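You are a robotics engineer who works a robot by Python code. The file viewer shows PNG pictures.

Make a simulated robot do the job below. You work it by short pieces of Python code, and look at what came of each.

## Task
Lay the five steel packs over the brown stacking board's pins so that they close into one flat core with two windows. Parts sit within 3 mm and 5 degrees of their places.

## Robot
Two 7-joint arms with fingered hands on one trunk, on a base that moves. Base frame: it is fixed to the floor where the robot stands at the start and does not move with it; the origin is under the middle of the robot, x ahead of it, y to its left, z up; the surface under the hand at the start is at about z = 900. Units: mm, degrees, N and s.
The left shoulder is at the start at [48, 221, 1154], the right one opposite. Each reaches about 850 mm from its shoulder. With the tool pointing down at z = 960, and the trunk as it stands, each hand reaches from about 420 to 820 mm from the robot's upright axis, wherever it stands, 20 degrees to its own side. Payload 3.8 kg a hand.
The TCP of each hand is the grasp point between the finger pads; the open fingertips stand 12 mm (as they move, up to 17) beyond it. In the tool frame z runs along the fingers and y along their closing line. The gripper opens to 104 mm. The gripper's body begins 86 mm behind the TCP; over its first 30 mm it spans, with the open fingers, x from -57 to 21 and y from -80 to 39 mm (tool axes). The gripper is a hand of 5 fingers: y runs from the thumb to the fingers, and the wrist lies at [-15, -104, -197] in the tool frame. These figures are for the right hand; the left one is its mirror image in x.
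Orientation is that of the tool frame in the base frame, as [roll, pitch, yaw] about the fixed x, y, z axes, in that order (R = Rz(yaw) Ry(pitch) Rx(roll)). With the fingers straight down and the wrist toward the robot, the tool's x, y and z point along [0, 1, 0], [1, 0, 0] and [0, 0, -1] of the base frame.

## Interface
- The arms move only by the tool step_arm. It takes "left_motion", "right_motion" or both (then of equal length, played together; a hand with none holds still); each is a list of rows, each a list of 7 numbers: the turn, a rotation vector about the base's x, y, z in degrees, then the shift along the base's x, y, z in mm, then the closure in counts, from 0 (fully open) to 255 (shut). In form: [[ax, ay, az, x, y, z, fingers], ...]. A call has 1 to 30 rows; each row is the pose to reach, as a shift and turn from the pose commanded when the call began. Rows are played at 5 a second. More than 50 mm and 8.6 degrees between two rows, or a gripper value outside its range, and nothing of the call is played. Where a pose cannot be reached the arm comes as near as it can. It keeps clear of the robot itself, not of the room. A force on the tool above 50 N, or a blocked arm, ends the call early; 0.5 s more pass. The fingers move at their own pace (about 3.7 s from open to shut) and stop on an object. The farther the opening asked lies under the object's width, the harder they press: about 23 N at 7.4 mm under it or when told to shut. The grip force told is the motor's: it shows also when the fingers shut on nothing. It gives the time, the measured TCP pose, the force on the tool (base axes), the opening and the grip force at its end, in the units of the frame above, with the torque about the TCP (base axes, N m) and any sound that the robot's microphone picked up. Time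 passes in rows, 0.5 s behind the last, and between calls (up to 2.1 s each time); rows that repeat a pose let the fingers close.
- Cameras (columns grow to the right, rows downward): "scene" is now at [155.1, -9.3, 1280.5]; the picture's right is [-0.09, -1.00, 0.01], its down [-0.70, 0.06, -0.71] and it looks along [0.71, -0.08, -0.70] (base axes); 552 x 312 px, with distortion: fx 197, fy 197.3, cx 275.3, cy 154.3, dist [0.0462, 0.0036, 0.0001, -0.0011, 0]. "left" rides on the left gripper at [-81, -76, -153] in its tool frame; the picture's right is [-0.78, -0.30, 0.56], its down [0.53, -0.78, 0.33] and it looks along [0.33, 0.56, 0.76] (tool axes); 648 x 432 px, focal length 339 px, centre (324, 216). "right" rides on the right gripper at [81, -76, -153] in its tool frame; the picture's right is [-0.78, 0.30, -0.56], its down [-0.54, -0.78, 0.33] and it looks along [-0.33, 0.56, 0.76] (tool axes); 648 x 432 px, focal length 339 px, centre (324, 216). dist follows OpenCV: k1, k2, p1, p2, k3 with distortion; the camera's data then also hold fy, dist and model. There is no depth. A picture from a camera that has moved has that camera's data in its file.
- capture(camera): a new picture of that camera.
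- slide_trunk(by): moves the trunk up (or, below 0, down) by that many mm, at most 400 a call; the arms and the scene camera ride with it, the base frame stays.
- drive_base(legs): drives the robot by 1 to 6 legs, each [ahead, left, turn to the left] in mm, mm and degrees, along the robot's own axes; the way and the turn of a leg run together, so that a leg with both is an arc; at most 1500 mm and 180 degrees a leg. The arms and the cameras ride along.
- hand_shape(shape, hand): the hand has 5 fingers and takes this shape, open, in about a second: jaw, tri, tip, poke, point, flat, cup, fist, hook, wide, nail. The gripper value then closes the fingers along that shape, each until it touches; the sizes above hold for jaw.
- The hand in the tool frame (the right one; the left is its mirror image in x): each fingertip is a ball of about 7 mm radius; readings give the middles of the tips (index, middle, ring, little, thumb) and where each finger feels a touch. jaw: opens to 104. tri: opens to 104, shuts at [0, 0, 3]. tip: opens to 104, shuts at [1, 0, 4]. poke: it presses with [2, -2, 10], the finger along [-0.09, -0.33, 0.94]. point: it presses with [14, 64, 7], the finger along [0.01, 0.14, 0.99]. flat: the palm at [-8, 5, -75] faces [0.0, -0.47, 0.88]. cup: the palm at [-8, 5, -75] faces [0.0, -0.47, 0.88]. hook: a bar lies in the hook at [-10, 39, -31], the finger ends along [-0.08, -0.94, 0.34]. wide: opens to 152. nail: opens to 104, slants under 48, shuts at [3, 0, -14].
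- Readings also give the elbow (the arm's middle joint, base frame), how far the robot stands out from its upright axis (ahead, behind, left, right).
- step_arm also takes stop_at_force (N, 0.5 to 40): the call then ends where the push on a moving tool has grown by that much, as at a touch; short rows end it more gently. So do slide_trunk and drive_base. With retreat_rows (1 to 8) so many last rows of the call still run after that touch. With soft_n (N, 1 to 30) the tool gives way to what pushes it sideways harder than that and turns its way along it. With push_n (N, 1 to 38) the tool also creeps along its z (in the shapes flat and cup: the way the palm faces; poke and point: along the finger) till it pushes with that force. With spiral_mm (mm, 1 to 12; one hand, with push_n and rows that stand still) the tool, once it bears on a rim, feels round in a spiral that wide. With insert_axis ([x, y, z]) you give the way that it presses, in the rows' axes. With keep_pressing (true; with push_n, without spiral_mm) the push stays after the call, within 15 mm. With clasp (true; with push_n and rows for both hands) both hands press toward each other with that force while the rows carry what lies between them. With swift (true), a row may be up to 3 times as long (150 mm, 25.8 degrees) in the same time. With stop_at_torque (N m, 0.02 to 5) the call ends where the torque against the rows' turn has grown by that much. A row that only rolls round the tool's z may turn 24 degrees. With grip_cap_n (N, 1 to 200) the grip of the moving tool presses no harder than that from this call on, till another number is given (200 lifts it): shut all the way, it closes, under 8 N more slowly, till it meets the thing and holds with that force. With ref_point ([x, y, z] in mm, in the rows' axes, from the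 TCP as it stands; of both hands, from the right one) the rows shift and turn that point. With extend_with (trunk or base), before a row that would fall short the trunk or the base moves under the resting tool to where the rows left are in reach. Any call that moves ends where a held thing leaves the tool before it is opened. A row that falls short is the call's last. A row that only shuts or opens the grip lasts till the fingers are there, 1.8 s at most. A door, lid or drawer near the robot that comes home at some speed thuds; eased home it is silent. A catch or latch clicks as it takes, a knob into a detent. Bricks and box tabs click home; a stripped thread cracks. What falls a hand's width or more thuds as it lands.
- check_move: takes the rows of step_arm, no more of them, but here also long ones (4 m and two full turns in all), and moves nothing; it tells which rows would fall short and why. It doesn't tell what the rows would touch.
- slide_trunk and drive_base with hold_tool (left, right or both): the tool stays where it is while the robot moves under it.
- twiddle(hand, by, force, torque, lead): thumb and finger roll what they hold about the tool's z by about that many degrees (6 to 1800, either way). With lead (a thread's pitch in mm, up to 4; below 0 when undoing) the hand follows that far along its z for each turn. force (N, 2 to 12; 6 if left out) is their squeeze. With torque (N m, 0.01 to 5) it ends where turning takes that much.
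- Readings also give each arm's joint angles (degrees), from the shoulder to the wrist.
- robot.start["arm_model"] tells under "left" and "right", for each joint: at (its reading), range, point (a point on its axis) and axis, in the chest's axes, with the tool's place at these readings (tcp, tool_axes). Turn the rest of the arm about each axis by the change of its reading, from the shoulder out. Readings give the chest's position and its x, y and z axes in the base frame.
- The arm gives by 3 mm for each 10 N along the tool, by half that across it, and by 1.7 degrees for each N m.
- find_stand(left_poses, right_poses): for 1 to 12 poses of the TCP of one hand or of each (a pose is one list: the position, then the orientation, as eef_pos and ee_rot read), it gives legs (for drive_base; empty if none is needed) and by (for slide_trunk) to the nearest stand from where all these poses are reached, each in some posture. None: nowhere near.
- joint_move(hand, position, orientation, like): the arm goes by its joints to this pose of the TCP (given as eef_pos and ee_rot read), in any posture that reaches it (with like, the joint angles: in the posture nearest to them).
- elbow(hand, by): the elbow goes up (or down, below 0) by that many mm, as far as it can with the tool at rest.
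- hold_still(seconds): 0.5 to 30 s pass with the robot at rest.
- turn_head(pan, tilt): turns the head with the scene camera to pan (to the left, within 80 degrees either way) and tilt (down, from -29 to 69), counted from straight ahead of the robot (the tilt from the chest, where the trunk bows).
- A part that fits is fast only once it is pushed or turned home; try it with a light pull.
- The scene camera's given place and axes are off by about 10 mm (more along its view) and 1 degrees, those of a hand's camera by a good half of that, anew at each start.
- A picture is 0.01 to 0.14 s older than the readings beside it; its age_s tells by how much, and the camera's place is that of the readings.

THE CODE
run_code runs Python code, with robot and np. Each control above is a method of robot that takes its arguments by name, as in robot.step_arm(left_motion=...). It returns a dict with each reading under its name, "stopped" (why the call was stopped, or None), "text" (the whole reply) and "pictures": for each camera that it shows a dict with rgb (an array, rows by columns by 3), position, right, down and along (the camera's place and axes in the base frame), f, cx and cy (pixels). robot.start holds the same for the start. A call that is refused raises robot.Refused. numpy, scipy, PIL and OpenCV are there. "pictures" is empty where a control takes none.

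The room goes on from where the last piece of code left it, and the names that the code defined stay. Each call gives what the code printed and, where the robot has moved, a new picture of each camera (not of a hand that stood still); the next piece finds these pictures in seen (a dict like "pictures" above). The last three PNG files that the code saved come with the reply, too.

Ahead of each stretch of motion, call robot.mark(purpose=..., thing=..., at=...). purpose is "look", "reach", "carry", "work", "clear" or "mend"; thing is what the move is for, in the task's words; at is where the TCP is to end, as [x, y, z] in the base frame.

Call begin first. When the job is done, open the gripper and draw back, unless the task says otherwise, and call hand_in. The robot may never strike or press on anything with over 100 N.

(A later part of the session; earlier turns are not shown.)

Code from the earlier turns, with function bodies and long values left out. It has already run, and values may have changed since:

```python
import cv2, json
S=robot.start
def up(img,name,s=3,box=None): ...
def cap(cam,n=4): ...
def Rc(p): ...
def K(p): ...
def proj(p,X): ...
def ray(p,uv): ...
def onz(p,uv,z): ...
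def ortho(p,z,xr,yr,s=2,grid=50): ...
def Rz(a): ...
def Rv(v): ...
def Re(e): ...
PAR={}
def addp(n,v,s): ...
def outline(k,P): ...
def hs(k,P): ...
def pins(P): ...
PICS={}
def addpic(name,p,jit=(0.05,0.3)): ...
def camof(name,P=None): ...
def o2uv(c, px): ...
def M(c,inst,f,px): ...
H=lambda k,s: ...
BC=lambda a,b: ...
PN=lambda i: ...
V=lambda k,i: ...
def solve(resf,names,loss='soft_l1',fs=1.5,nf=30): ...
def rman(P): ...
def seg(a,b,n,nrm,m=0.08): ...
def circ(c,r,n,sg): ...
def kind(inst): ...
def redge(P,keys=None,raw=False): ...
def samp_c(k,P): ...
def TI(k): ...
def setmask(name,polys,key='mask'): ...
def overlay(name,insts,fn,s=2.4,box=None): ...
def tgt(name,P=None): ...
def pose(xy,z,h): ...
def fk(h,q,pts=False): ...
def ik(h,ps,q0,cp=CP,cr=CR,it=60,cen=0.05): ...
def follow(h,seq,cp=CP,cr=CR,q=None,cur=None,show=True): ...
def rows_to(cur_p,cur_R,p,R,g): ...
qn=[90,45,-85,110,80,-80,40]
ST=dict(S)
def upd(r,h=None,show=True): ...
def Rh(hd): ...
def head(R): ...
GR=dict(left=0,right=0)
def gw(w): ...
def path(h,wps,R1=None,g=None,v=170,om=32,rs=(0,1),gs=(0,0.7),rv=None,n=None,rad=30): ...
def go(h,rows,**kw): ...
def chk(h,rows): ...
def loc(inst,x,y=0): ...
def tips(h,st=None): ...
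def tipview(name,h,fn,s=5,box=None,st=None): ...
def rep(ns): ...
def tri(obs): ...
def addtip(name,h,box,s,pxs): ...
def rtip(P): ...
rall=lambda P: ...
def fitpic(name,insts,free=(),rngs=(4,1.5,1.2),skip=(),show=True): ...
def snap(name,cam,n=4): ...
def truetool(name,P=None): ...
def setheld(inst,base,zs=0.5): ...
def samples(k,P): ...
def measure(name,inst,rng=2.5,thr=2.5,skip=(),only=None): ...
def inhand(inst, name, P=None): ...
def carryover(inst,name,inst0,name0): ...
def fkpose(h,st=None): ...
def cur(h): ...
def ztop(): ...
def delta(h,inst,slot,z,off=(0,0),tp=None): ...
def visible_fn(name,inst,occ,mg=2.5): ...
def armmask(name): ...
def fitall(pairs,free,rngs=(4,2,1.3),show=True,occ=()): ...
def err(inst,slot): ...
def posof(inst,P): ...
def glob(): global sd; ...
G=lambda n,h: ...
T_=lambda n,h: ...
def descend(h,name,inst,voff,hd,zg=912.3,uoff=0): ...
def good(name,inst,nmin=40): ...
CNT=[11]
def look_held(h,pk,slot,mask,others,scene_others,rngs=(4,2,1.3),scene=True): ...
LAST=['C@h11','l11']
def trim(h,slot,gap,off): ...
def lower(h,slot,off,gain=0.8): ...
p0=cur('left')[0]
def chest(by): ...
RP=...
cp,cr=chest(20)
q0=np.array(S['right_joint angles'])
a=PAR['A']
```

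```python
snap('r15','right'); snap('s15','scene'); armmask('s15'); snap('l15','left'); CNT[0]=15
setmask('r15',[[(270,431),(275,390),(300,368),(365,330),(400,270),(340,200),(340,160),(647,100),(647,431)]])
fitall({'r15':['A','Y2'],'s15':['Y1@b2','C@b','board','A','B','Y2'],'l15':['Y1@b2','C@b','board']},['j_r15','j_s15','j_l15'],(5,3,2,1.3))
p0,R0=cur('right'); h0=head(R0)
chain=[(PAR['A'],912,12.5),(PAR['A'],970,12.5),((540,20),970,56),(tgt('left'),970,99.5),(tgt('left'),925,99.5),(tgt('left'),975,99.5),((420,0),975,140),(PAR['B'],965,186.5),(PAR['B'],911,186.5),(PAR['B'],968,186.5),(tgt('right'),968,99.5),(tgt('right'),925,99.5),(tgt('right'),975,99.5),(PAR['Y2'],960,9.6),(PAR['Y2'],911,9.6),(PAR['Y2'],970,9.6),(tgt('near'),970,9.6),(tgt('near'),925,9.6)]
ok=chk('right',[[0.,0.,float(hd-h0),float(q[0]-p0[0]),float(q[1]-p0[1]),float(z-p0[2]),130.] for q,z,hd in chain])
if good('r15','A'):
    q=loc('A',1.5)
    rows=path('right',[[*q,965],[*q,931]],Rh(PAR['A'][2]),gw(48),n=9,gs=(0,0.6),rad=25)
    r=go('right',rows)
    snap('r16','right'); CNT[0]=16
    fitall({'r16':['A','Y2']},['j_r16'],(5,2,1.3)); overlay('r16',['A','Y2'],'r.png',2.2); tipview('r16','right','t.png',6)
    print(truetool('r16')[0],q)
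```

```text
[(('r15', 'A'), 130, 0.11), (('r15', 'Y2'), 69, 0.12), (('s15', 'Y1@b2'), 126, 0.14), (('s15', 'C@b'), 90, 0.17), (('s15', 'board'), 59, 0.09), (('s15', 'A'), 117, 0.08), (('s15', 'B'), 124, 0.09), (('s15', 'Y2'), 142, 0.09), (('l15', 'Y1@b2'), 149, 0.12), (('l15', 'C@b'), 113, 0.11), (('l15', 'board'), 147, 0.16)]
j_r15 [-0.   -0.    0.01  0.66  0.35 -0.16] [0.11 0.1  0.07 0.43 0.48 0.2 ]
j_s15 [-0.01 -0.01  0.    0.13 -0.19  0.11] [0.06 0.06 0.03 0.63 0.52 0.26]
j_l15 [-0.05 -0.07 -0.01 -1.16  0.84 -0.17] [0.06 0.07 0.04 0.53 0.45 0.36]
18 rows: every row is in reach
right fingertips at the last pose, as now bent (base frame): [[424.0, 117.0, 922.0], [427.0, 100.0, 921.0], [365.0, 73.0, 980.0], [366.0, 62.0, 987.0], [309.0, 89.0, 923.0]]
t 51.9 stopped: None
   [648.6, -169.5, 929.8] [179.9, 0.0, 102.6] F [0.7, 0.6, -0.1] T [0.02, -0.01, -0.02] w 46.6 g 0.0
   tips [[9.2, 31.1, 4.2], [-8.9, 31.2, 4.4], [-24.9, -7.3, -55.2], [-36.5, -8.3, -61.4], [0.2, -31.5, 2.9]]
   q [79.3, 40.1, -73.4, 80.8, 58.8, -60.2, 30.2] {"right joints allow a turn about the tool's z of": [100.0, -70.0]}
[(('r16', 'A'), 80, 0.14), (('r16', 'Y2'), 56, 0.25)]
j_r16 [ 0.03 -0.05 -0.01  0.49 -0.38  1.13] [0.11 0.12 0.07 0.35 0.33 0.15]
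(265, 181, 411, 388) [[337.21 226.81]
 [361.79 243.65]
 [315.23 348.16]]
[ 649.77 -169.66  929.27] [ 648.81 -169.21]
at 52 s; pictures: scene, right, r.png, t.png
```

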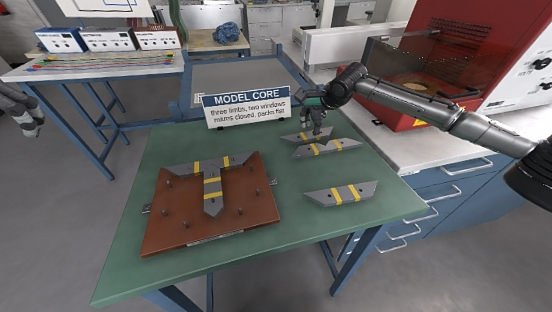

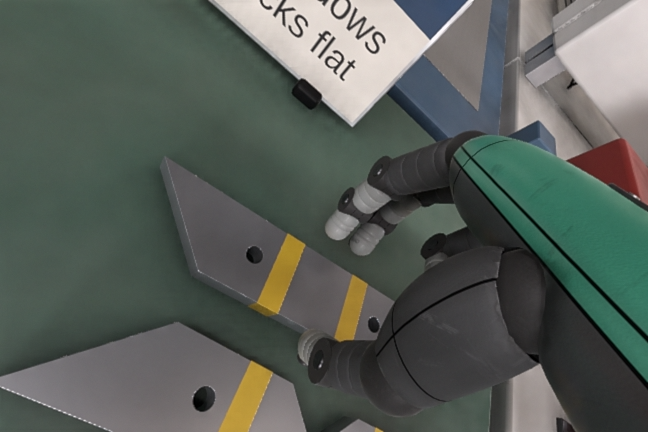

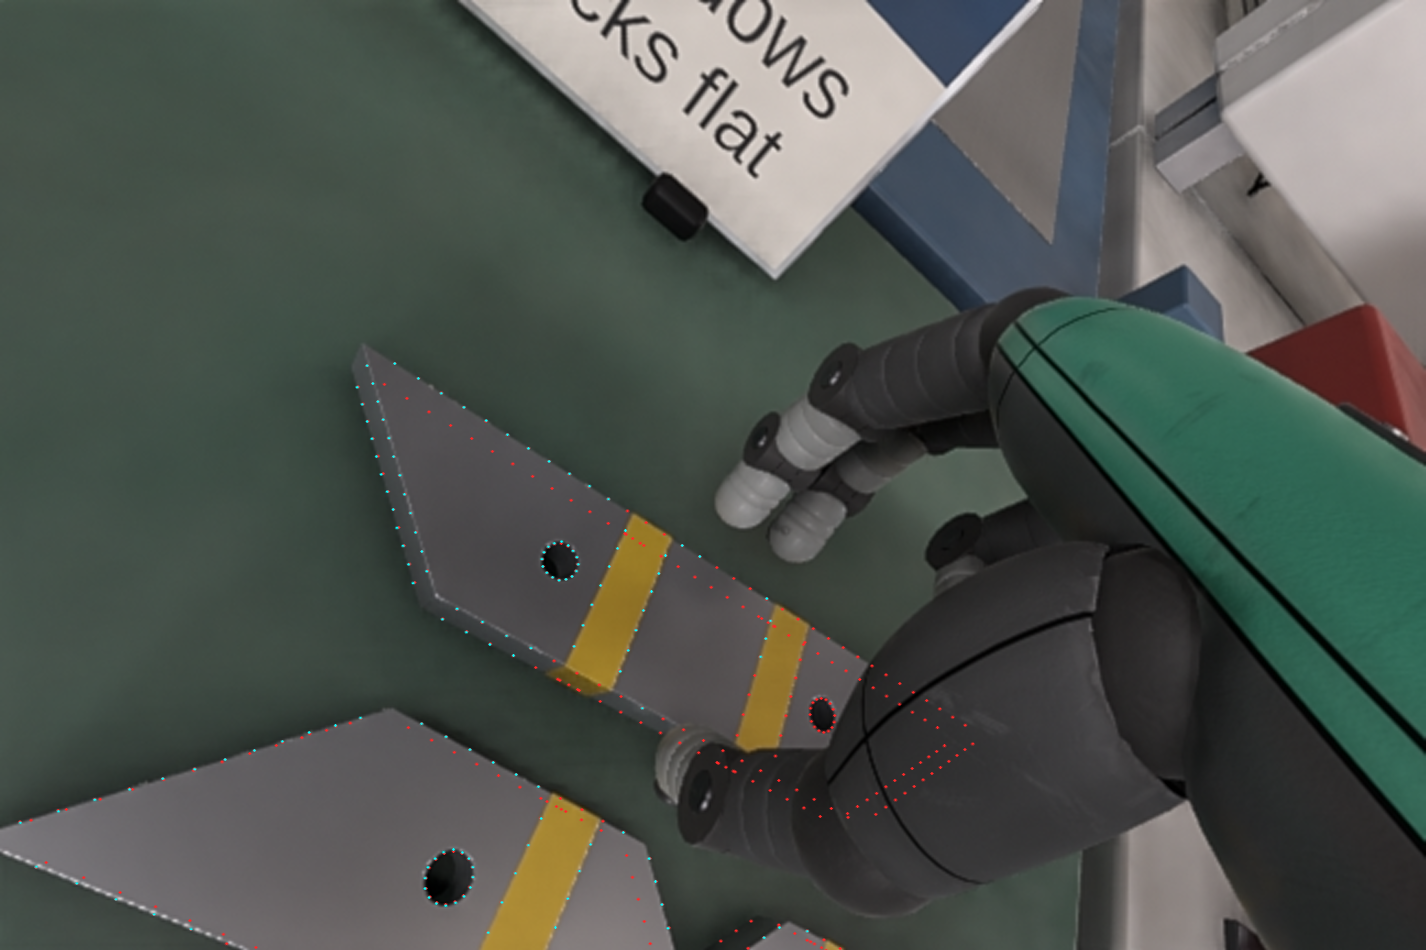

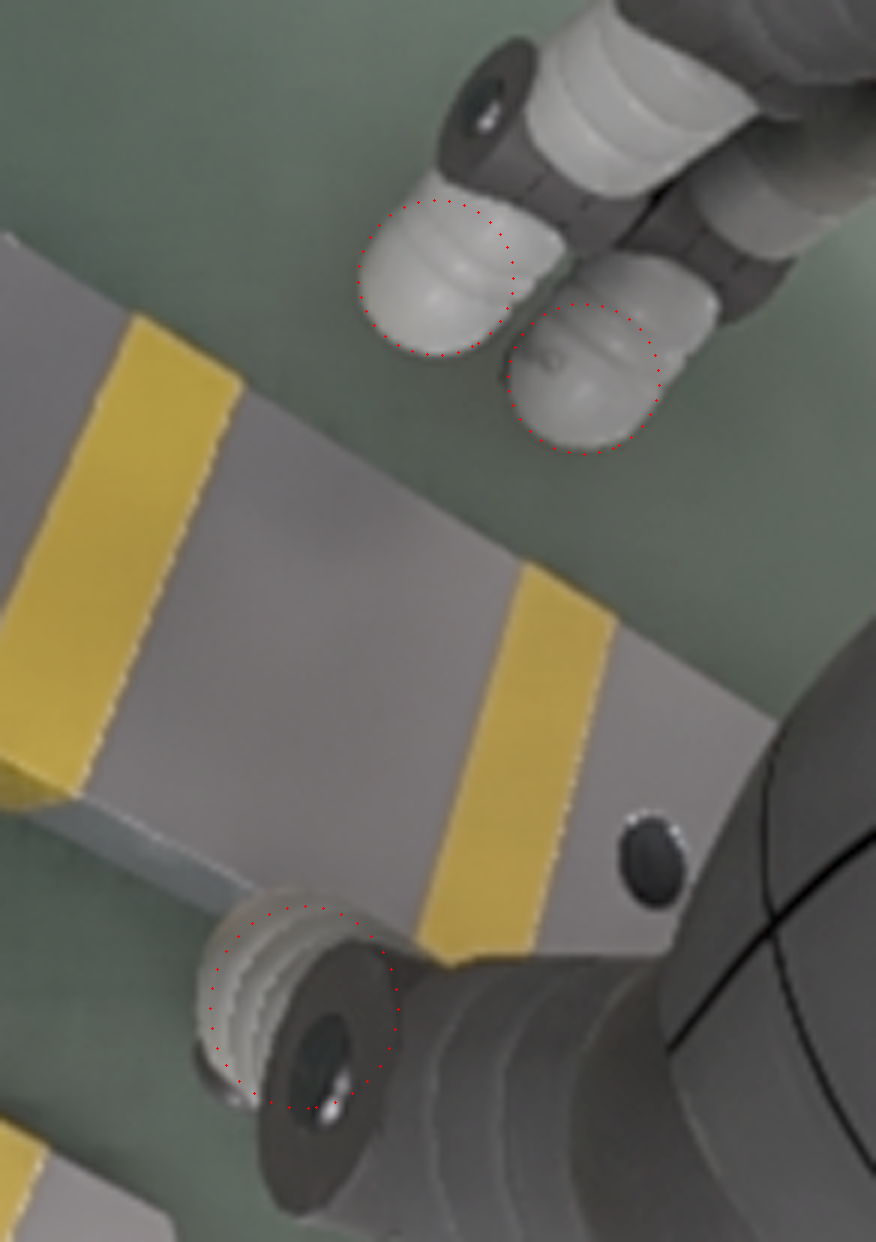

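```python
r=descend('right','r16','A',0.2,PAR['A'][2],zg=912.8)
if cur('right')[0][2]<914.5: r=go('right',[[0,0,0,0,0,0,gw(24)]])
```

```text
corr [-2.23  0.17] [-0.06  0.08 -0.07] 16.46913006487364
t 53.8 stopped: None
   [645.8, -169.4, 910.8] [179.9, 0.0, 102.6] F [0.2, -0.8, -0.3] T [0.0, 0.0, 0.0] w 47.5 g 0.1
   tips [[9.2, 31.1, 4.2], [-8.9, 31.2, 4.4], [-24.9, -7.3, -55.2], [-36.5, -8.3, -61.4], [0.2, -31.5, 2.9]]
   q [78.9, 40.8, -75.6, 81.3, 58.4, -58.0, 31.4] {"right joints allow a turn about the tool's z of": [100.0, -70.0]}
t 55.5 stopped: None
   [645.7, -169.3, 910.5] [-180.0, 0.0, 102.6] F [-0.5, 0.8, 0.4] T [0.01, 0.0, 0.03] w 34.6 g 22.9
   tips [[9.1, 25.5, 3.4], [-9.4, 25.3, 4.0], [-24.8, -5.2, -63.2], [-37.1, -6.0, -69.6], [0.0, -24.1, 2.5]]
   q [78.9, 40.7, -75.6, 81.2, 58.4, -58.1, 31.3] {'left_mean force': [0.04, 0.17, 0.07], 'right_mean force': [-0.2, 0.09, 0.02], 'right_touch': [[8.0, 20.2, 3.7], [-9.0, 20.3, 4.4], None, None, [-0.4, -18.6, 1.4]], "right joints allow a turn about the tool's z of": [100.0, -70.0]}
at 56 s; pictures: scene, right
```

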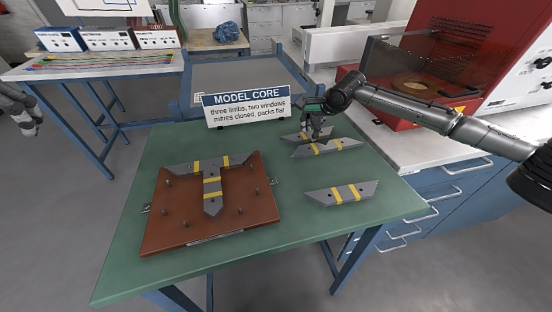

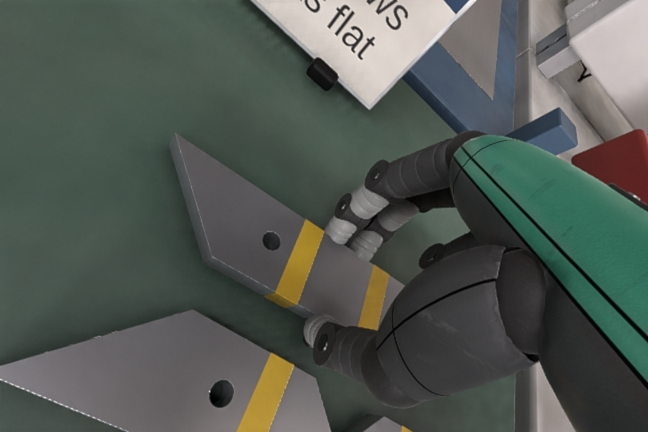

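```python
HMR=[[(322,225),(345,180),(380,150),(480,120),(647,180),(647,431),(560,431),(530,372),(405,415),(365,385),(310,368),(298,330),(308,308),(335,312),(345,322),(374,322),(385,295),(400,278),(385,262),(360,264),(325,243)]]
snap('r17','right'); CNT[0]=17; setmask('r17',HMR); addp('A@2',PAR['A'],[3,3,3])
fitall({'r17':['A@2','Y2']},['j_r17','A@2'],(6,3,2,1.3))
def carry(h,slot,thing,off,up_=16,v=150,om=30,rs=(0.08,0.92),gap=8):
    g=tgt(slot); robot.mark(purpose='carry',thing=thing,at=[float(g[0]),float(g[1]),926.])
    rv,d=delta(h,LAST[0],slot,ztop()+PAR['t'][0]+gap,off,truetool(LAST[1])[0]); print(rv,d)
    p0=cur(h)[0]; p1=p0+d
    rows=[[0.,0,0,0,0,2.,GR[h]]]+path(h,[[p0[0],p0[1],p1[2]+up_],[p1[0],p1[1],p1[2]+up_],p1],rv=rv,v=v,om=om,rad=35,rs=rs)
    assert chk(h,rows); return go(h,rows)
LAST[:]=['A@2','r17']
if good('r17','A@2'):
    r=carry('right','left','steel pack (left outer limb)',(0.4,0))
    e=look_held('right','A','left',HMR,['Y1@b2','C@b','board'],['Y1@b2','C@b','board','B'],(7,4,2,1.3))
    overlay(LAST[1],[LAST[0],'C@b','board'],'r.png',2.2); overlay('s%d'%CNT[0],[LAST[0],'board'],'s.png',7,(110,110,300,270))
```

```text
[(('r17', 'A@2'), 81, 0.16), (('r17', 'Y2'), 57, 0.33)]
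j_r17 [ 0.05 -0.09  0.01  0.15  0.48  0.41] [0.12 0.11 0.1  0.31 0.32 0.15]
A@2 [ 646.45 -169.48   12.75] [0.16 0.11 0.16]
[ 0.    0.   86.81] [-215.09  380.54   41.65]
22 rows: every row is in reach
right fingertips at the last pose, as now bent (base frame): [[418.0, 234.0, 952.0], [436.0, 237.0, 951.0], [456.0, 209.0, 1019.0], [468.0, 211.0, 1025.0], [435.0, 187.0, 953.0]]
t 60.4 stopped: None
   [431.4, 210.7, 955.7] [-179.9, -0.3, -170.8] F [0.1, 0.3, -5.9] T [0.0, -0.01, -0.02] w 34.4 g 23.3
   tips [[9.1, 25.5, 3.4], [-9.4, 25.3, 4.0], [-24.6, -3.9, -64.8], [-37.1, -6.0, -69.6], [0.0, -24.1, 2.5]]
   q [82.0, -1.2, -76.2, 72.1, 90.6, -66.5, -31.5] {'right_touch': [[9.1, 20.7, 2.4], [-8.8, 21.3, 3.8], None, None, [0.5, -18.2, 2.0]], "right joints allow a turn about the tool's z of": [120.0, -40.0]}
expected [430.82 211.16 956.27  99.28   0.13   0.05]
A@h18 hole bottoms less pin tops (out, along, up): [ 0.6  -0.92  9.74] [-0.74 -0.9   8.95]
[(('r18', 'A@h18'), 82, 0.14), (('r18', 'Y1@b2'), 14, 0.21), (('r18', 'C@b'), 10, 0.5), (('r18', 'board'), 22, 0.14), (('s18', 'A@h18'), 55, 0.13), (('s18', 'Y1@b2'), 63, 0.12), (('s18', 'C@b'), 91, 0.17), (('s18', 'board'), 38, 0.12), (('s18', 'B'), 102, 0.1)]
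A@h18 [431.66 211.58 954.92  98.64   0.54   0.43] [0.13 0.25 0.29 0.2  0.2  0.51]
j_r18 [ 0.05  0.18  0.11 -0.15  0.68  1.38] [0.12 0.11 0.08 0.37 0.37 0.22]
j_s18 [-0.01  0.03 -0.01 -0.25 -0.22 -0.07] [0.09 0.08 0.04 0.74 0.72 0.33]
A@h18 hole bottoms less pin tops (out, along, up): [ 0.61 -0.92  9.72] [-0.68 -0.91  8.96]
at 60 s; pictures: scene, right, r.png, s.png
```

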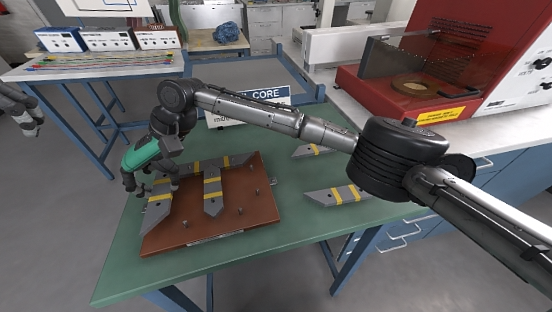

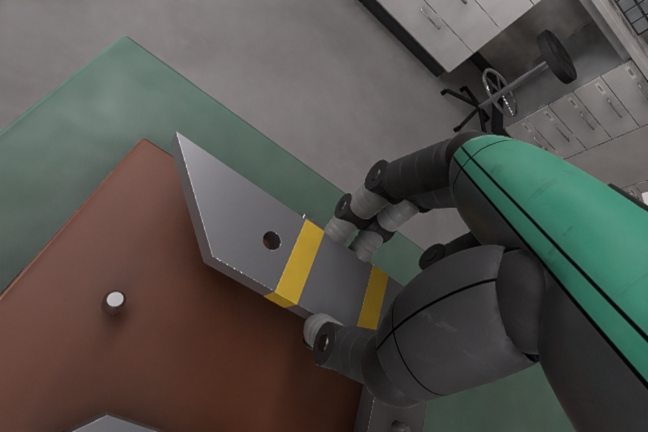

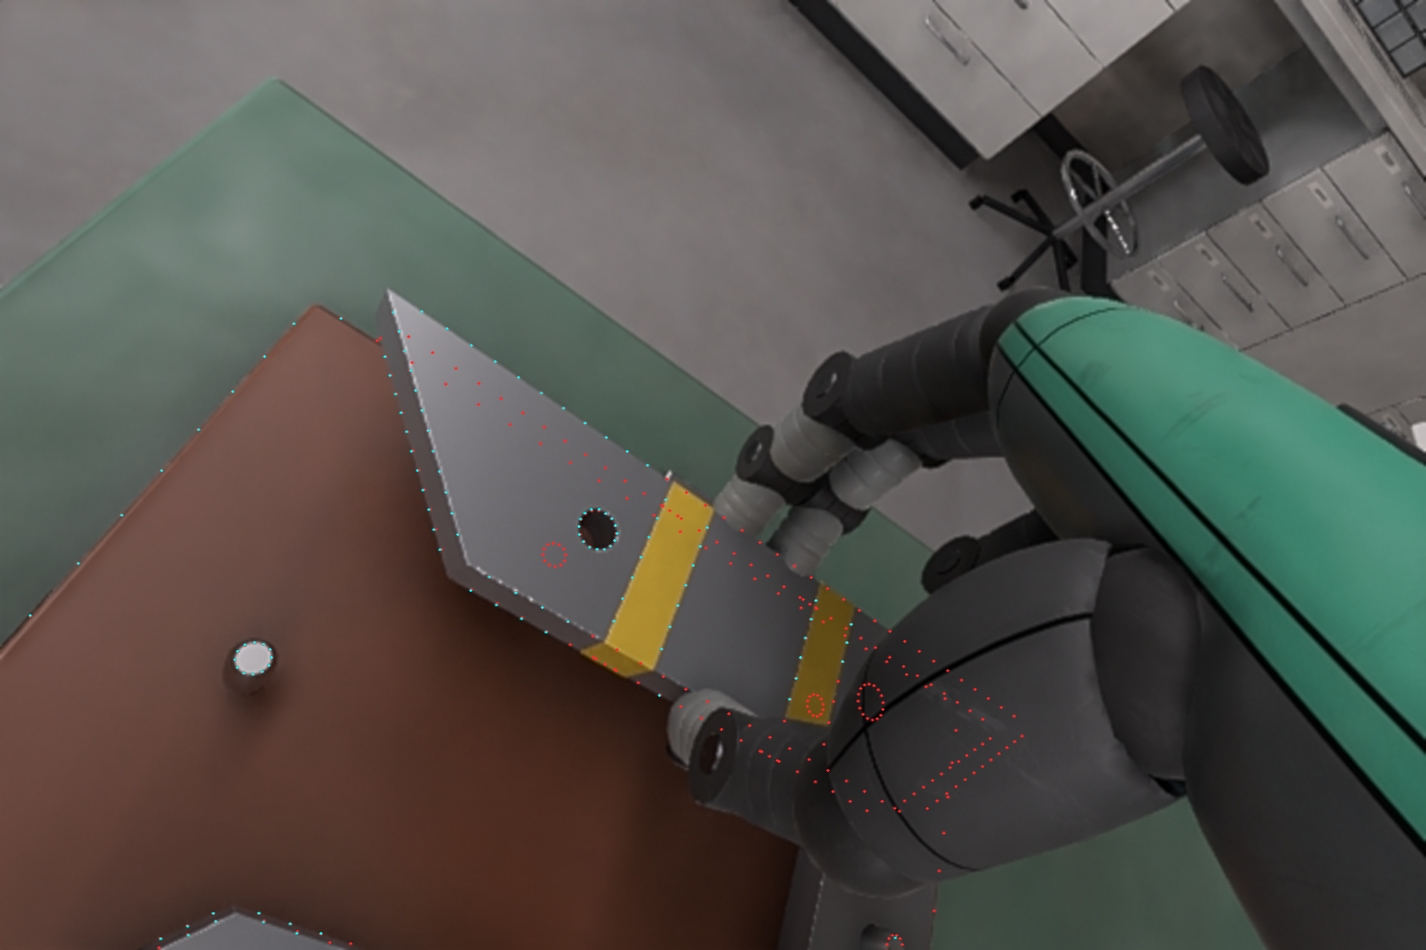

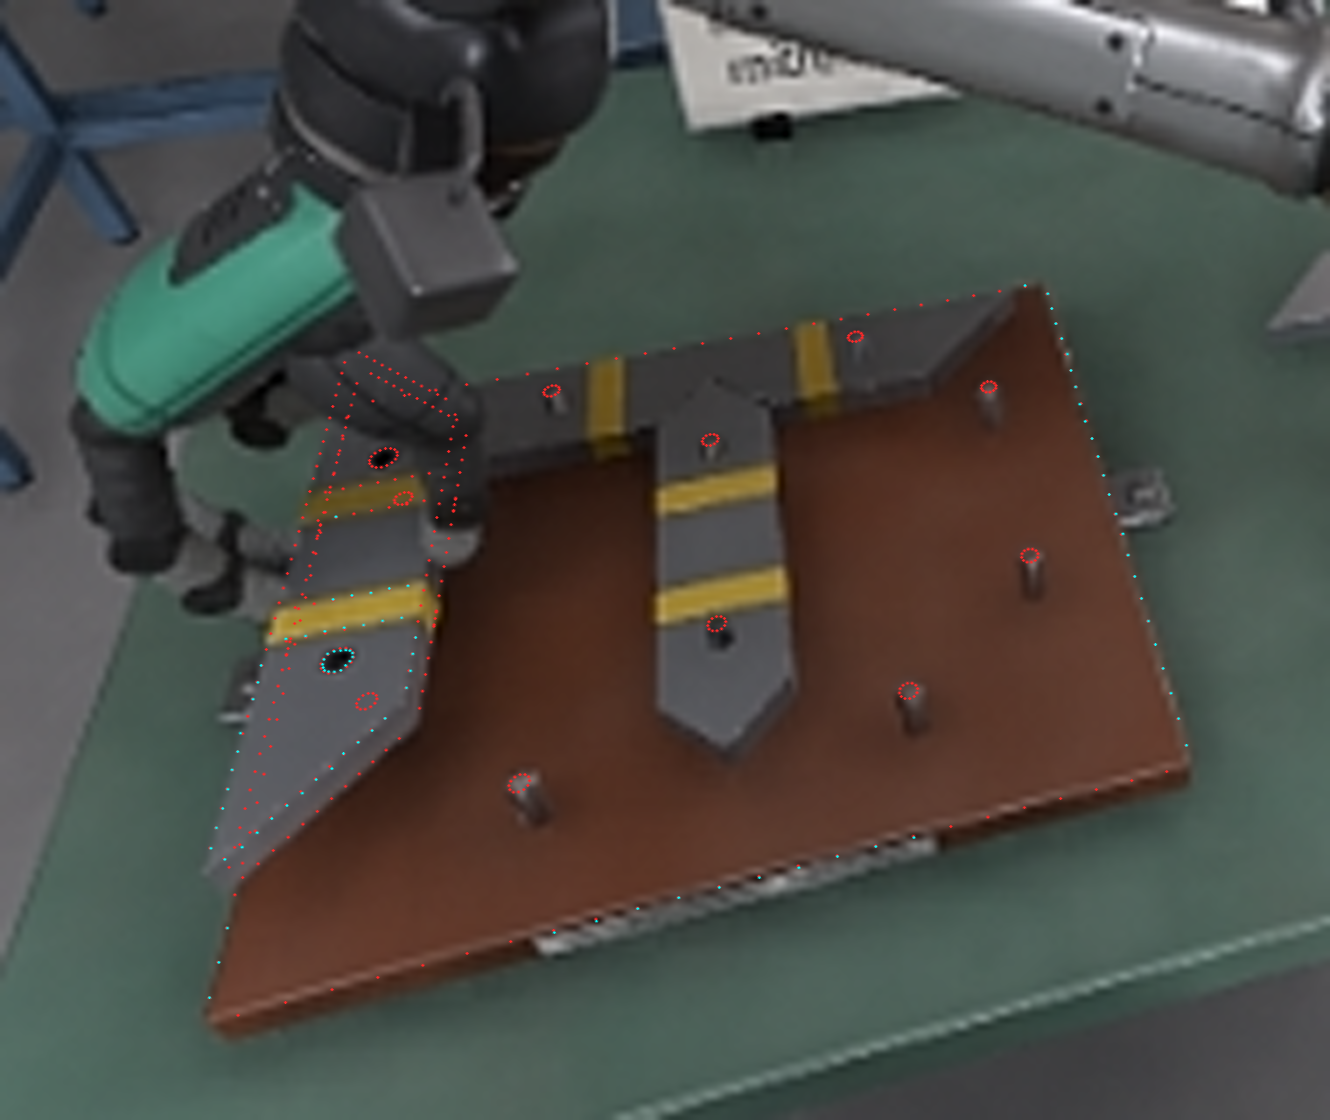

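```python
def armmask(name,hands=('left','right'),k=0.9):
    p=PICS[name]; c=camof(name); st=p['st']; m=p['mask'].copy() if p['cam']!='scene' else np.zeros(p['rgb'].shape[:2],np.uint8)
    for h in hands:
        R=Re(st[h+'_ee_rot']); t=np.array(st[h+'_eef_pos']); sx=1 if h=='right' else -1; F=np.array(st[h+'_fingertips']); w=lambda v:R@(np.array(v,float)*[sx,1,1])+t; F=F*[sx,1,1]
        caps=[(w(F[0]),w([10,45,-35]),12),(w(F[1]),w([-10,45,-35]),12),(w([0,45,-35]),w([0,25,-80]),20),(w(F[4]),w([2,-45,-35]),14),(w([2,-42,-45]),w([0,-30,-100]),20),(w([-30,10,-60]),w([-30,10,-80]),25),(w([-18,5,-105]),w([-15,-104,-197]),40),(w([-15,-104,-197]),np.array(st[h+'_elbow']),45),(w([81,-76,-153]),w([0,-76,-165]),24)]
        for a,b,rr in caps:
            for s in np.linspace(0,1,14):
                x=a+(b-a)*s; d=x-c['position']; d/=np.linalg.norm(d); u=np.cross(d,[0,0,1]); u/=np.linalg.norm(u); v=np.cross(d,u)
                q=proj(c,np.array([x+rr*(u*np.cos(k_)+v*np.sin(k_)) for k_ in np.arange(0,6.28,.5)]))
                if np.abs(q).max()<1500: cv2.fillConvexPoly(m,q.astype(np.int32),1)
    p['mask']=m
def third(slot,others,scene_others):
    inst,nm=LAST; n=CNT[0]; ln='l%d'%n; sn='s%d'%n
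    snap(ln,'left'); armmask(ln,('right',)); armmask(sn)
    fitall({ln:others},['j_'+ln],(3,1.5),show=False,occ=[inst])
    fitall({nm:[inst]+others,ln:[inst]+others,sn:[inst]+scene_others},[inst,'j_'+nm,'j_'+sn,'j_'+ln],(2,1.3)); return err(inst,slot)
OT=['Y1@b2','C@b','board']
e=third('left',OT,OT)
r=trim('right','left',1.8,(0.4,0))
e=look_held('right','A','left',HMR,OT,OT); e=third('left',OT,OT)
overlay('l%d'%CNT[0],[LAST[0],'board'],'l.png',5,(330,0,600,230))
```

```text
[(('r18', 'A@h18'), 82, 0.14), (('r18', 'Y1@b2'), 13, 0.25), (('r18', 'C@b'), 10, 0.52), (('r18', 'board'), 22, 0.13), (('l18', 'A@h18'), 98, 0.14), (('l18', 'Y1@b2'), 12, 0.19), (('l18', 'C@b'), 63, 0.08), (('l18', 'board'), 81, 0.17), (('s18', 'A@h18'), 73, 0.12), (('s18', 'Y1@b2'), 61, 0.13), (('s18', 'C@b'), 91, 0.16), (('s18', 'board'), 38, 0.1)]
A@h18 [431.63 211.63 954.86  98.82   0.78   0.2 ] [0.1  0.14 0.18 0.11 0.12 0.37]
j_r18 [ 0.06  0.16  0.1  -0.14  0.7   1.38] [0.11 0.11 0.08 0.35 0.34 0.2 ]
j_s18 [-0.02  0.03 -0.01 -0.3  -0.17  0.04] [0.09 0.08 0.1  0.76 0.76 0.62]
j_l18 [-0.   -0.14  0.09 -0.95  0.73 -0.29] [0.08 0.09 0.06 0.61 0.56 0.46]
A@h18 hole bottoms less pin tops (out, along, up): [ 0.58 -0.86  9.82] [-0.45 -0.84  8.73]
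trim [ 0.19 -0.44  0.74] [-1.02  0.14 -7.47]
t 61.6 stopped: None
   [431.5, 211.5, 946.6] [179.9, 0.4, -169.9] F [0.0, -1.0, -5.4] T [0.02, -0.01, -0.02] w 34.4 g 23.1
   tips [[9.1, 25.5, 3.4], [-9.4, 25.3, 4.0], [-24.6, -3.9, -64.8], [-37.1, -6.0, -69.6], [0.0, -24.1, 2.5]]
   q [81.1, -1.1, -76.4, 72.2, 90.2, -65.9, -33.0] {'right_touch': [[9.0, 20.9, 3.5], [-8.5, 20.3, 4.2], None, None, [-0.1, -19.0, 1.5]], "right joints allow a turn about the tool's z of": [130.0, -40.0]}
expected [429.57 210.78 947.35  99.79   0.23  -0.04]
A@h19 hole bottoms less pin tops (out, along, up): [ 0.72 -0.57  1.47] [ 0.59 -0.57  1.66]
[(('r19', 'A@h19'), 83, 0.17), (('r19', 'Y1@b2'), 8, 0.25), (('r19', 'C@b'), 7, 0.42), (('r19', 'board'), 21, 0.17), (('s19', 'A@h19'), 71, 0.1), (('s19', 'Y1@b2'), 63, 0.14), (('s19', 'C@b'), 92, 0.14), (('s19', 'board'), 36, 0.11)]
A@h19 [431.09 211.98 947.25  99.36  -0.1    0.4 ] [0.13 0.24 0.32 0.19 0.2  0.5 ]
j_r19 [0.1  0.15 0.12 1.17 0.44 1.43] [0.12 0.12 0.09 0.37 0.36 0.24]
j_s19 [-0.    0.02  0.03 -0.2   0.06 -0.26] [0.09 0.08 0.1  0.76 0.77 0.61]
A@h19 hole bottoms less pin tops (out, along, up): [ 0.59 -0.54  1.6 ] [ 0.32 -0.54  1.74]
[(('r19', 'A@h19'), 83, 0.17), (('r19', 'Y1@b2'), 8, 0.28), (('r19', 'C@b'), 7, 0.43), (('r19', 'board'), 21, 0.17), (('l19', 'A@h19'), 103, 0.1), (('l19', 'Y1@b2'), 9, 0.24), (('l19', 'C@b'), 63, 0.09), (('l19', 'board'), 80, 0.16), (('s19', 'A@h19'), 71, 0.09), (('s19', 'Y1@b2'), 63, 0.14), (('s19', 'C@b'), 92, 0.14), (('s19', 'board'), 36, 0.11)]
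A@h19 [431.06 212.23 946.95  99.7    0.19  -0.02] [0.1  0.14 0.19 0.11 0.13 0.37]
j_r19 [0.1  0.1  0.1  1.22 0.43 1.54] [0.12 0.12 0.09 0.35 0.35 0.2 ]
j_s19 [-0.    0.02  0.   -0.27  0.03 -0.26] [0.09 0.08 0.09 0.76 0.77 0.61]
j_l19 [ 0.   -0.15  0.12 -0.96  0.68 -0.22] [0.08 0.09 0.07 0.63 0.57 0.45]
A@h19 hole bottoms less pin tops (out, along, up): [ 0.69 -0.5   1.5 ] [ 0.89 -0.5   1.24]
at 62 s; pictures: scene, right, l.png
```

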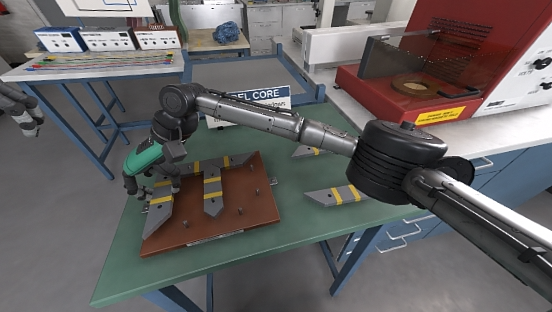

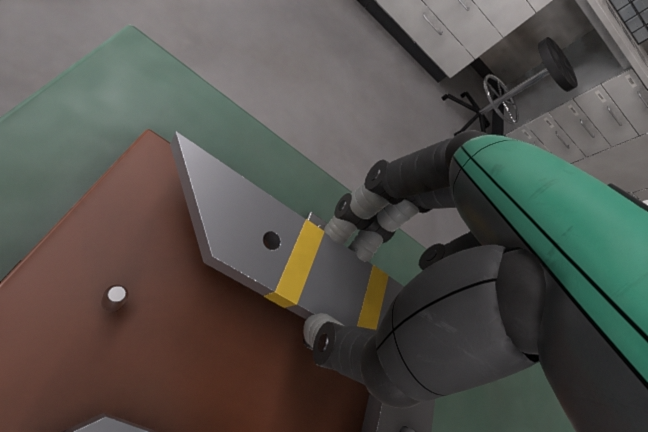

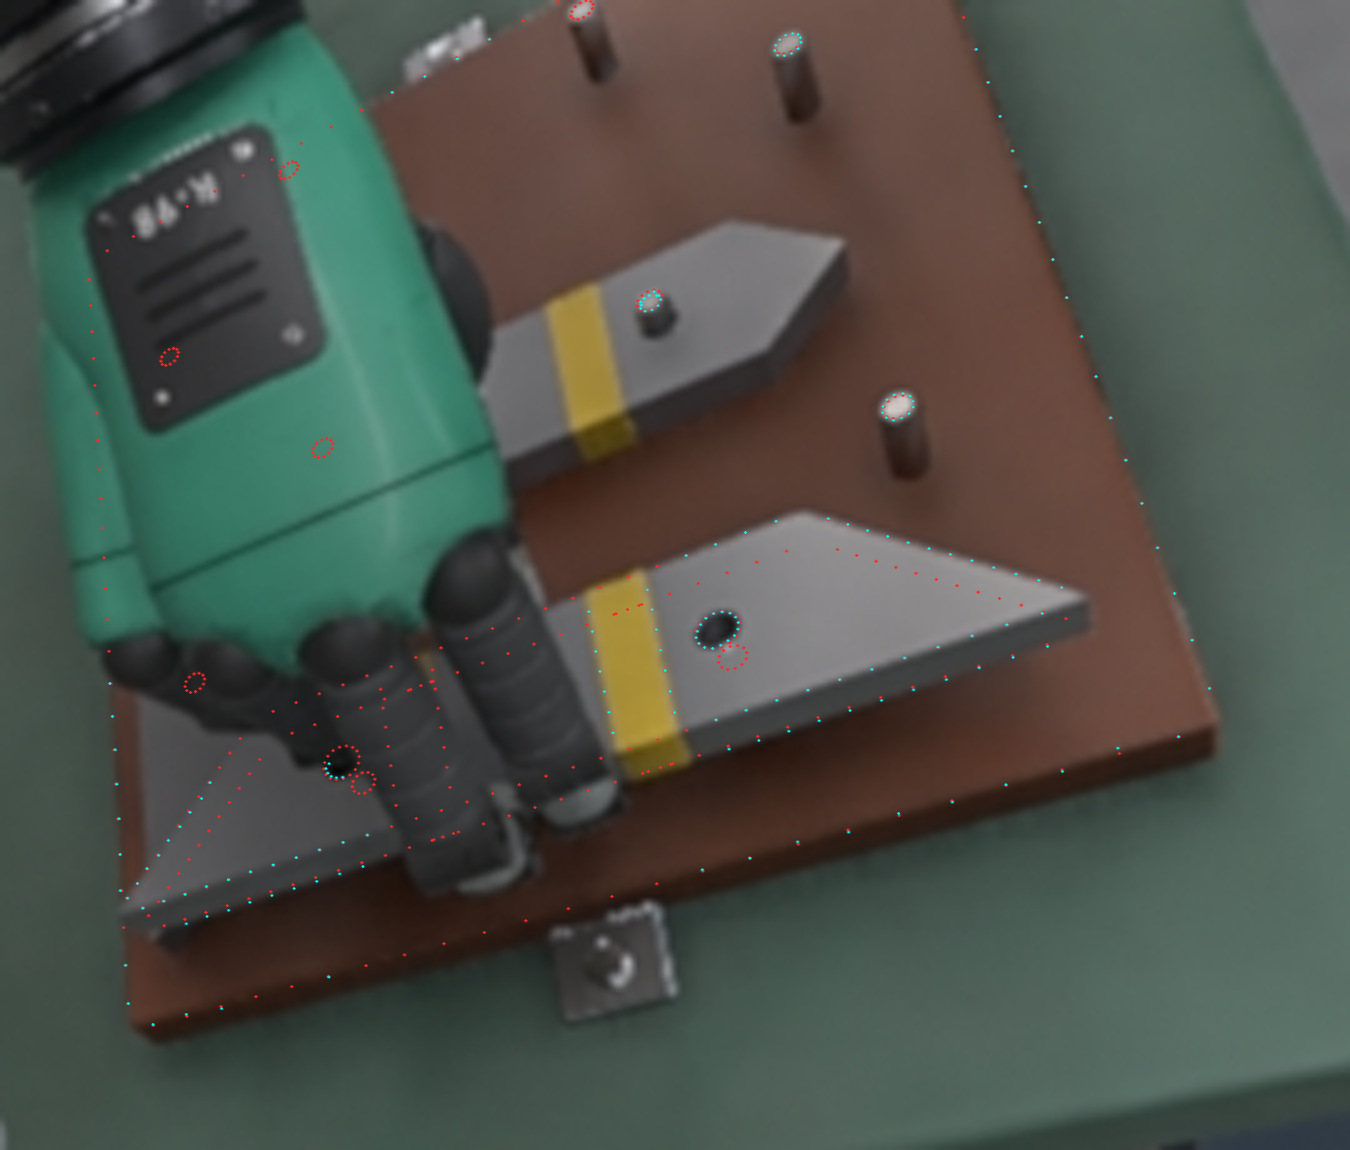

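```python
r=lower('right','left',(0.4,0.05),0.9)
e=look_held('right','A','left',HMR,OT,OT); e=third('left',OT,OT)
up(PICS['l%d'%CNT[0]]['rgb'],'l.png',5,(330,0,600,230))
```

```text
lower [ 0.    0.   -0.13] [ -0.51  -0.48 -19.99]
t 64.4 stopped: stopped in row 10 (right hand): the force on the tool changed by as much as was asked; the commanded pose now lies on the row's line, as far along as the tool got
   [429.7, 210.6, 926.8] [179.9, 0.4, -170.0] F [0.8, -2.0, -3.4] T [-0.05, -0.01, -0.04] w 34.0 g 23.0
   tips [[8.9, 24.8, 2.6], [-9.4, 25.3, 4.0], [-24.6, -3.9, -64.8], [-37.1, -6.0, -69.6], [0.0, -24.1, 2.5]]
   q [79.2, -0.9, -77.3, 71.9, 89.0, -64.5, -33.7] {'right_touch': [[8.0, 21.2, 2.7], [-9.1, 19.9, 4.0], None, None, [-0.1, -18.2, 1.4]], "right joints allow a turn about the tool's z of": [130.0, -40.0], 'stopped in row 10 (right hand)': "the force on the tool changed by as much as was asked; the commanded pose now lies on the row's line, as far along as the tool got"}
expected [428.26 210.75 928.23  99.73   0.14   0.29]
A@h20 hole bottoms less pin tops (out, along, up): [  0.19   0.19 -18.49] [ -0.15   0.19 -18.44]
[(('r20', 'A@h20'), 77, 0.11), (('r20', 'Y1@b2'), 5, 0.33), (('r20', 'board'), 43, 0.08), (('s20', 'A@h20'), 69, 0.12), (('s20', 'Y1@b2'), 50, 0.11), (('s20', 'C@b'), 90, 0.18), (('s20', 'board'), 42, 0.07)]
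A@h20 [430.44 211.51 927.09  99.34  -0.08   0.42] [0.13 0.24 0.27 0.19 0.2  0.49]
j_r20 [ 0.1  -0.01  0.11  1.22  1.4   1.87] [0.11 0.11 0.1  0.33 0.27 0.16]
j_s20 [-0.05  0.02  0.08 -0.25 -0.09  0.23] [0.09 0.08 0.09 0.76 0.77 0.64]
A@h20 hole bottoms less pin tops (out, along, up): [  0.25   0.18 -18.55] [ -0.06   0.18 -18.43]
[(('r20', 'A@h20'), 77, 0.12), (('r20', 'Y1@b2'), 5, 0.3), (('r20', 'board'), 43, 0.1), (('l20', 'A@h20'), 95, 0.07), (('l20', 'Y1@b2'), 12, 0.14), (('l20', 'C@b'), 60, 0.09), (('l20', 'board'), 85, 0.16), (('s20', 'A@h20'), 68, 0.11), (('s20', 'Y1@b2'), 50, 0.11), (('s20', 'C@b'), 90, 0.18), (('s20', 'board'), 42, 0.07)]
A@h20 [430.4  211.51 927.11  99.4    0.     0.41] [0.1  0.14 0.16 0.11 0.13 0.37]
j_r20 [ 0.11 -0.03  0.09  1.25  1.41  1.88] [0.1  0.11 0.09 0.31 0.27 0.14]
j_s20 [-0.05  0.02  0.08 -0.25 -0.09  0.24] [0.09 0.08 0.09 0.75 0.77 0.63]
j_l20 [-0.02 -0.14  0.06 -0.71  0.63  0.03] [0.08 0.09 0.07 0.66 0.56 0.44]
A@h20 hole bottoms less pin tops (out, along, up): [  0.22   0.24 -18.47] [ -0.     0.24 -18.47]
at 64 s; pictures: scene, right, l.png
```

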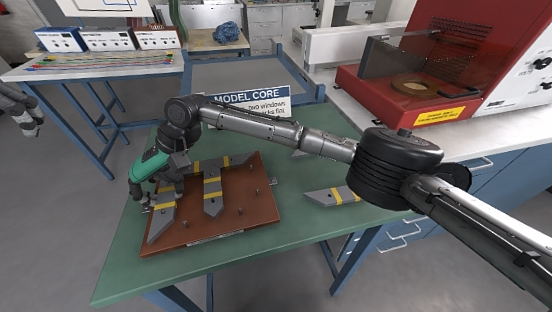

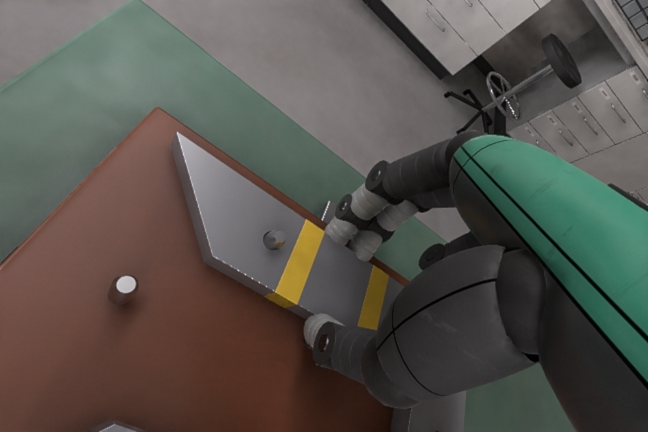

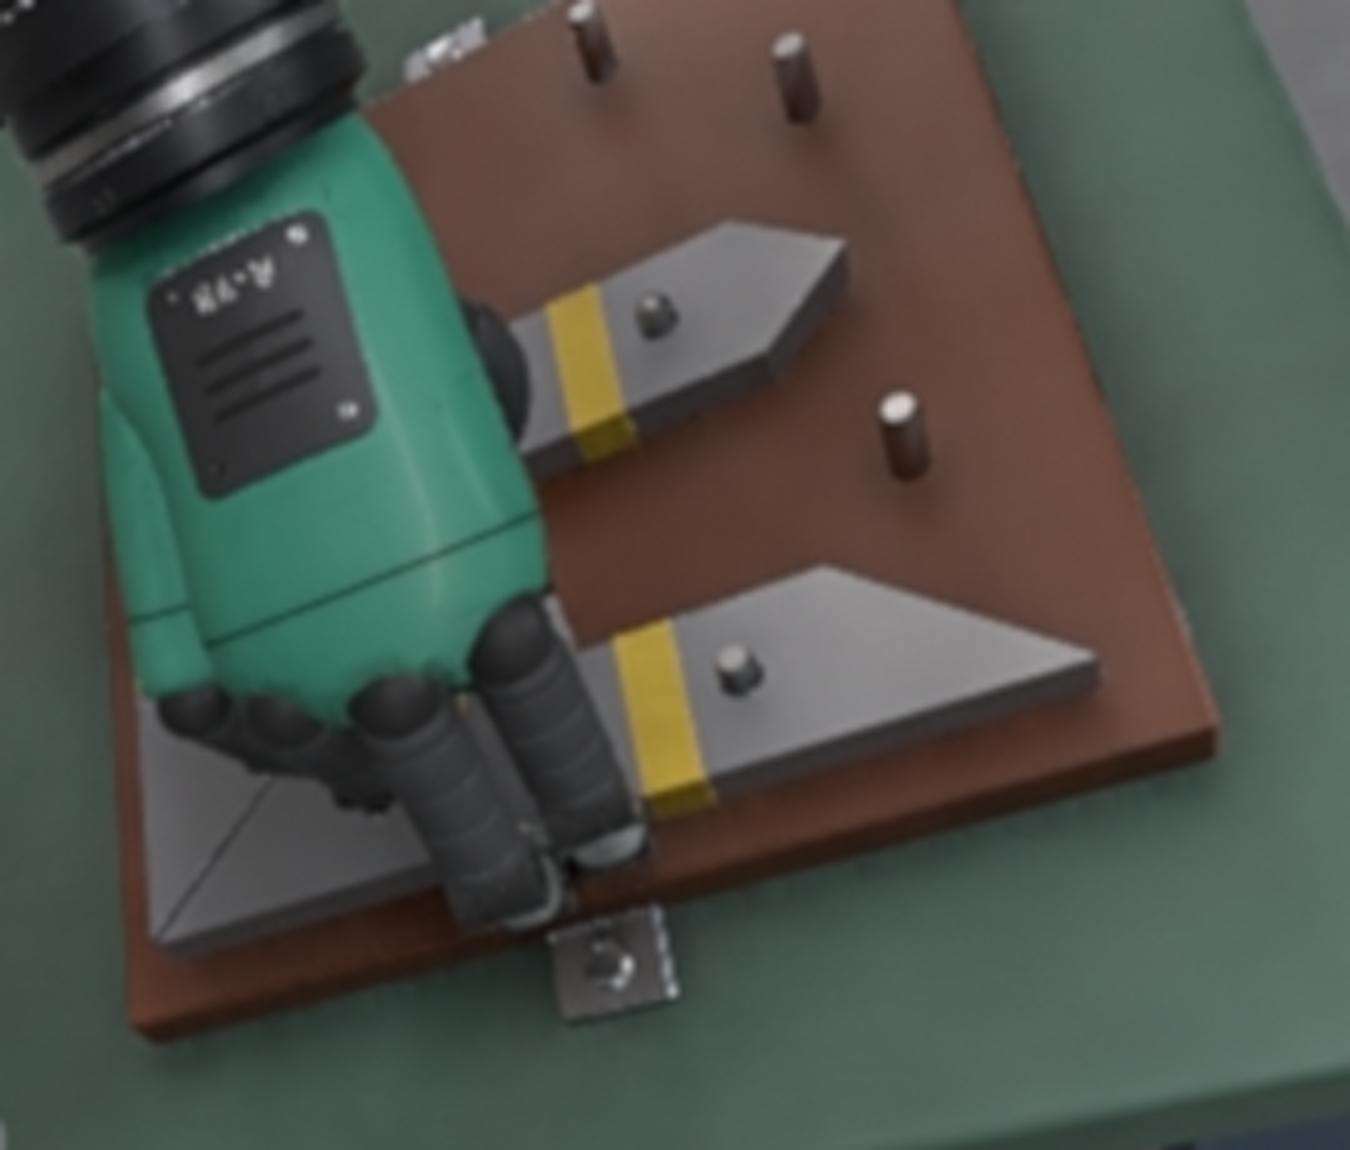

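```python
addp('A@b',PAR[LAST[0]][[0,1,3]],[1,1,1])
p0,R0=cur('right')
robot.mark(purpose='clear',thing='steel pack (left outer limb)',at=[float(p0[0]),float(p0[1]),965.])
r=go('right',[[0,0,0,0,0,0,gw(52)]]); assert ST['right_gripper_width']>47
q=loc('B',0.7); hd=PAR['B'][2]+180
robot.mark(purpose='reach',thing='steel pack (right outer limb)',at=[float(q[0]),float(q[1]),911.])
rows=path('right',[[p0[0],p0[1],980],[q[0],q[1],972],[q[0],q[1],931]],Rh(hd),rs=(0.08,0.92),rad=35,v=190,om=38)
assert chk('right',rows); r=go('right',rows)
snap('r21','right'); CNT[0]=21
fitall({'r21':['B','board']},['j_r21'],(6,3,2,1.3),occ=['C@b','A@b']); overlay('r21',['B','board'],'r.png',2.2)
if good('r21','B'):
    r=descend('right','r21','B',0.7,hd,zg=912.8)
    if cur('right')[0][2]<914.5: r=go('right',[[0,0,0,0,0,0,gw(24)]])
```

```text
t 65.8 stopped: None
   [429.3, 210.6, 927.9] [179.9, 0.3, -170.0] F [-0.7, -0.4, 0.0] T [-0.01, 0.0, -0.02] w 52.1 g 0.1
   tips [[7.9, 33.0, 4.4], [-8.2, 32.6, 4.2], [-24.5, -5.7, -57.2], [-37.5, -7.7, -62.6], [0.5, -34.2, 2.6]]
   q [79.1, -1.1, -77.3, 71.7, 89.0, -64.5, -33.8] {'left_mean force': [0.08, 0.07, 0.34], 'right_mean force': [0.42, -0.5, -0.24], "right joints allow a turn about the tool's z of": [130.0, -40.0]}
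17 rows: every row is in reach
right fingertips at the last pose, as now bent (base frame): [[380.0, -214.0, 926.0], [378.0, -199.0, 926.0], [415.0, -178.0, 987.0], [416.0, -165.0, 993.0], [446.0, -199.0, 927.0]]
t 69.8 stopped: None
   [411.1, -203.3, 930.6] [-179.9, 0.3, -83.7] F [0.3, 0.5, -0.5] T [-0.03, 0.04, -0.02] w 52.1 g 0.1
   tips [[7.9, 33.0, 4.4], [-8.2, 32.6, 4.2], [-25.0, -7.0, -56.1], [-37.1, -8.1, -61.7], [0.5, -34.2, 2.6]]
   q [100.1, 42.9, -102.7, 91.6, 117.4, -107.1, -136.5] {"right joints allow a turn about the tool's z of": [290.0, -50.0]}
[(('r21', 'B'), 64, 0.19)]
j_r21 [-0.03  0.09 -0.09  0.47  0.93 -0.31] [0.15 0.15 0.11 0.48 0.47 0.31]
corr [ 0.53 -0.51] [-0.44  0.06  0.16] 18.168512048760817
t 71.6 stopped: None
   [413.1, -202.5, 912.3] [-180.0, -0.3, -83.3] F [-1.0, -1.2, 1.6] T [0.02, 0.07, -0.01] w 52.0 g 0.1
   tips [[7.9, 33.0, 4.4], [-8.2, 32.6, 4.2], [-25.0, -7.0, -56.1], [-37.1, -8.1, -61.7], [0.5, -34.2, 2.6]]
   q [98.0, 41.9, -103.3, 90.4, 115.5, -106.0, -137.6] {'right_touch': [None, [-13.1, 31.8, 12.2], None, None, None], "right joints allow a turn about the tool's z of": [290.0, -50.0]}
t 72.7 stopped: None
   [413.3, -202.7, 911.9] [-179.8, -0.4, -83.2] F [-0.8, 0.2, 0.4] T [-0.01, 0.02, 0.04] w 34.6 g 23.4
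   tips [[7.2, 25.4, 4.4], [-9.0, 24.4, 3.0], [-25.0, -7.4, -59.4], [-35.9, -8.0, -66.2], [0.3, -23.7, 3.4]]
   q [98.0, 41.9, -103.3, 90.4, 115.4, -106.0, -137.6] {'left_mean force': [-0.02, -0.09, -0.12], 'right_mean force': [-0.49, -0.22, 1.35], 'right_touch': [[9.2, 20.9, 3.7], [-8.7, 21.1, 3.4], None, None, [-0.3, -18.7, 2.7]], "right joints allow a turn about the tool's z of": [290.0, -50.0]}
at 73 s; pictures: scene, right, r.png
```

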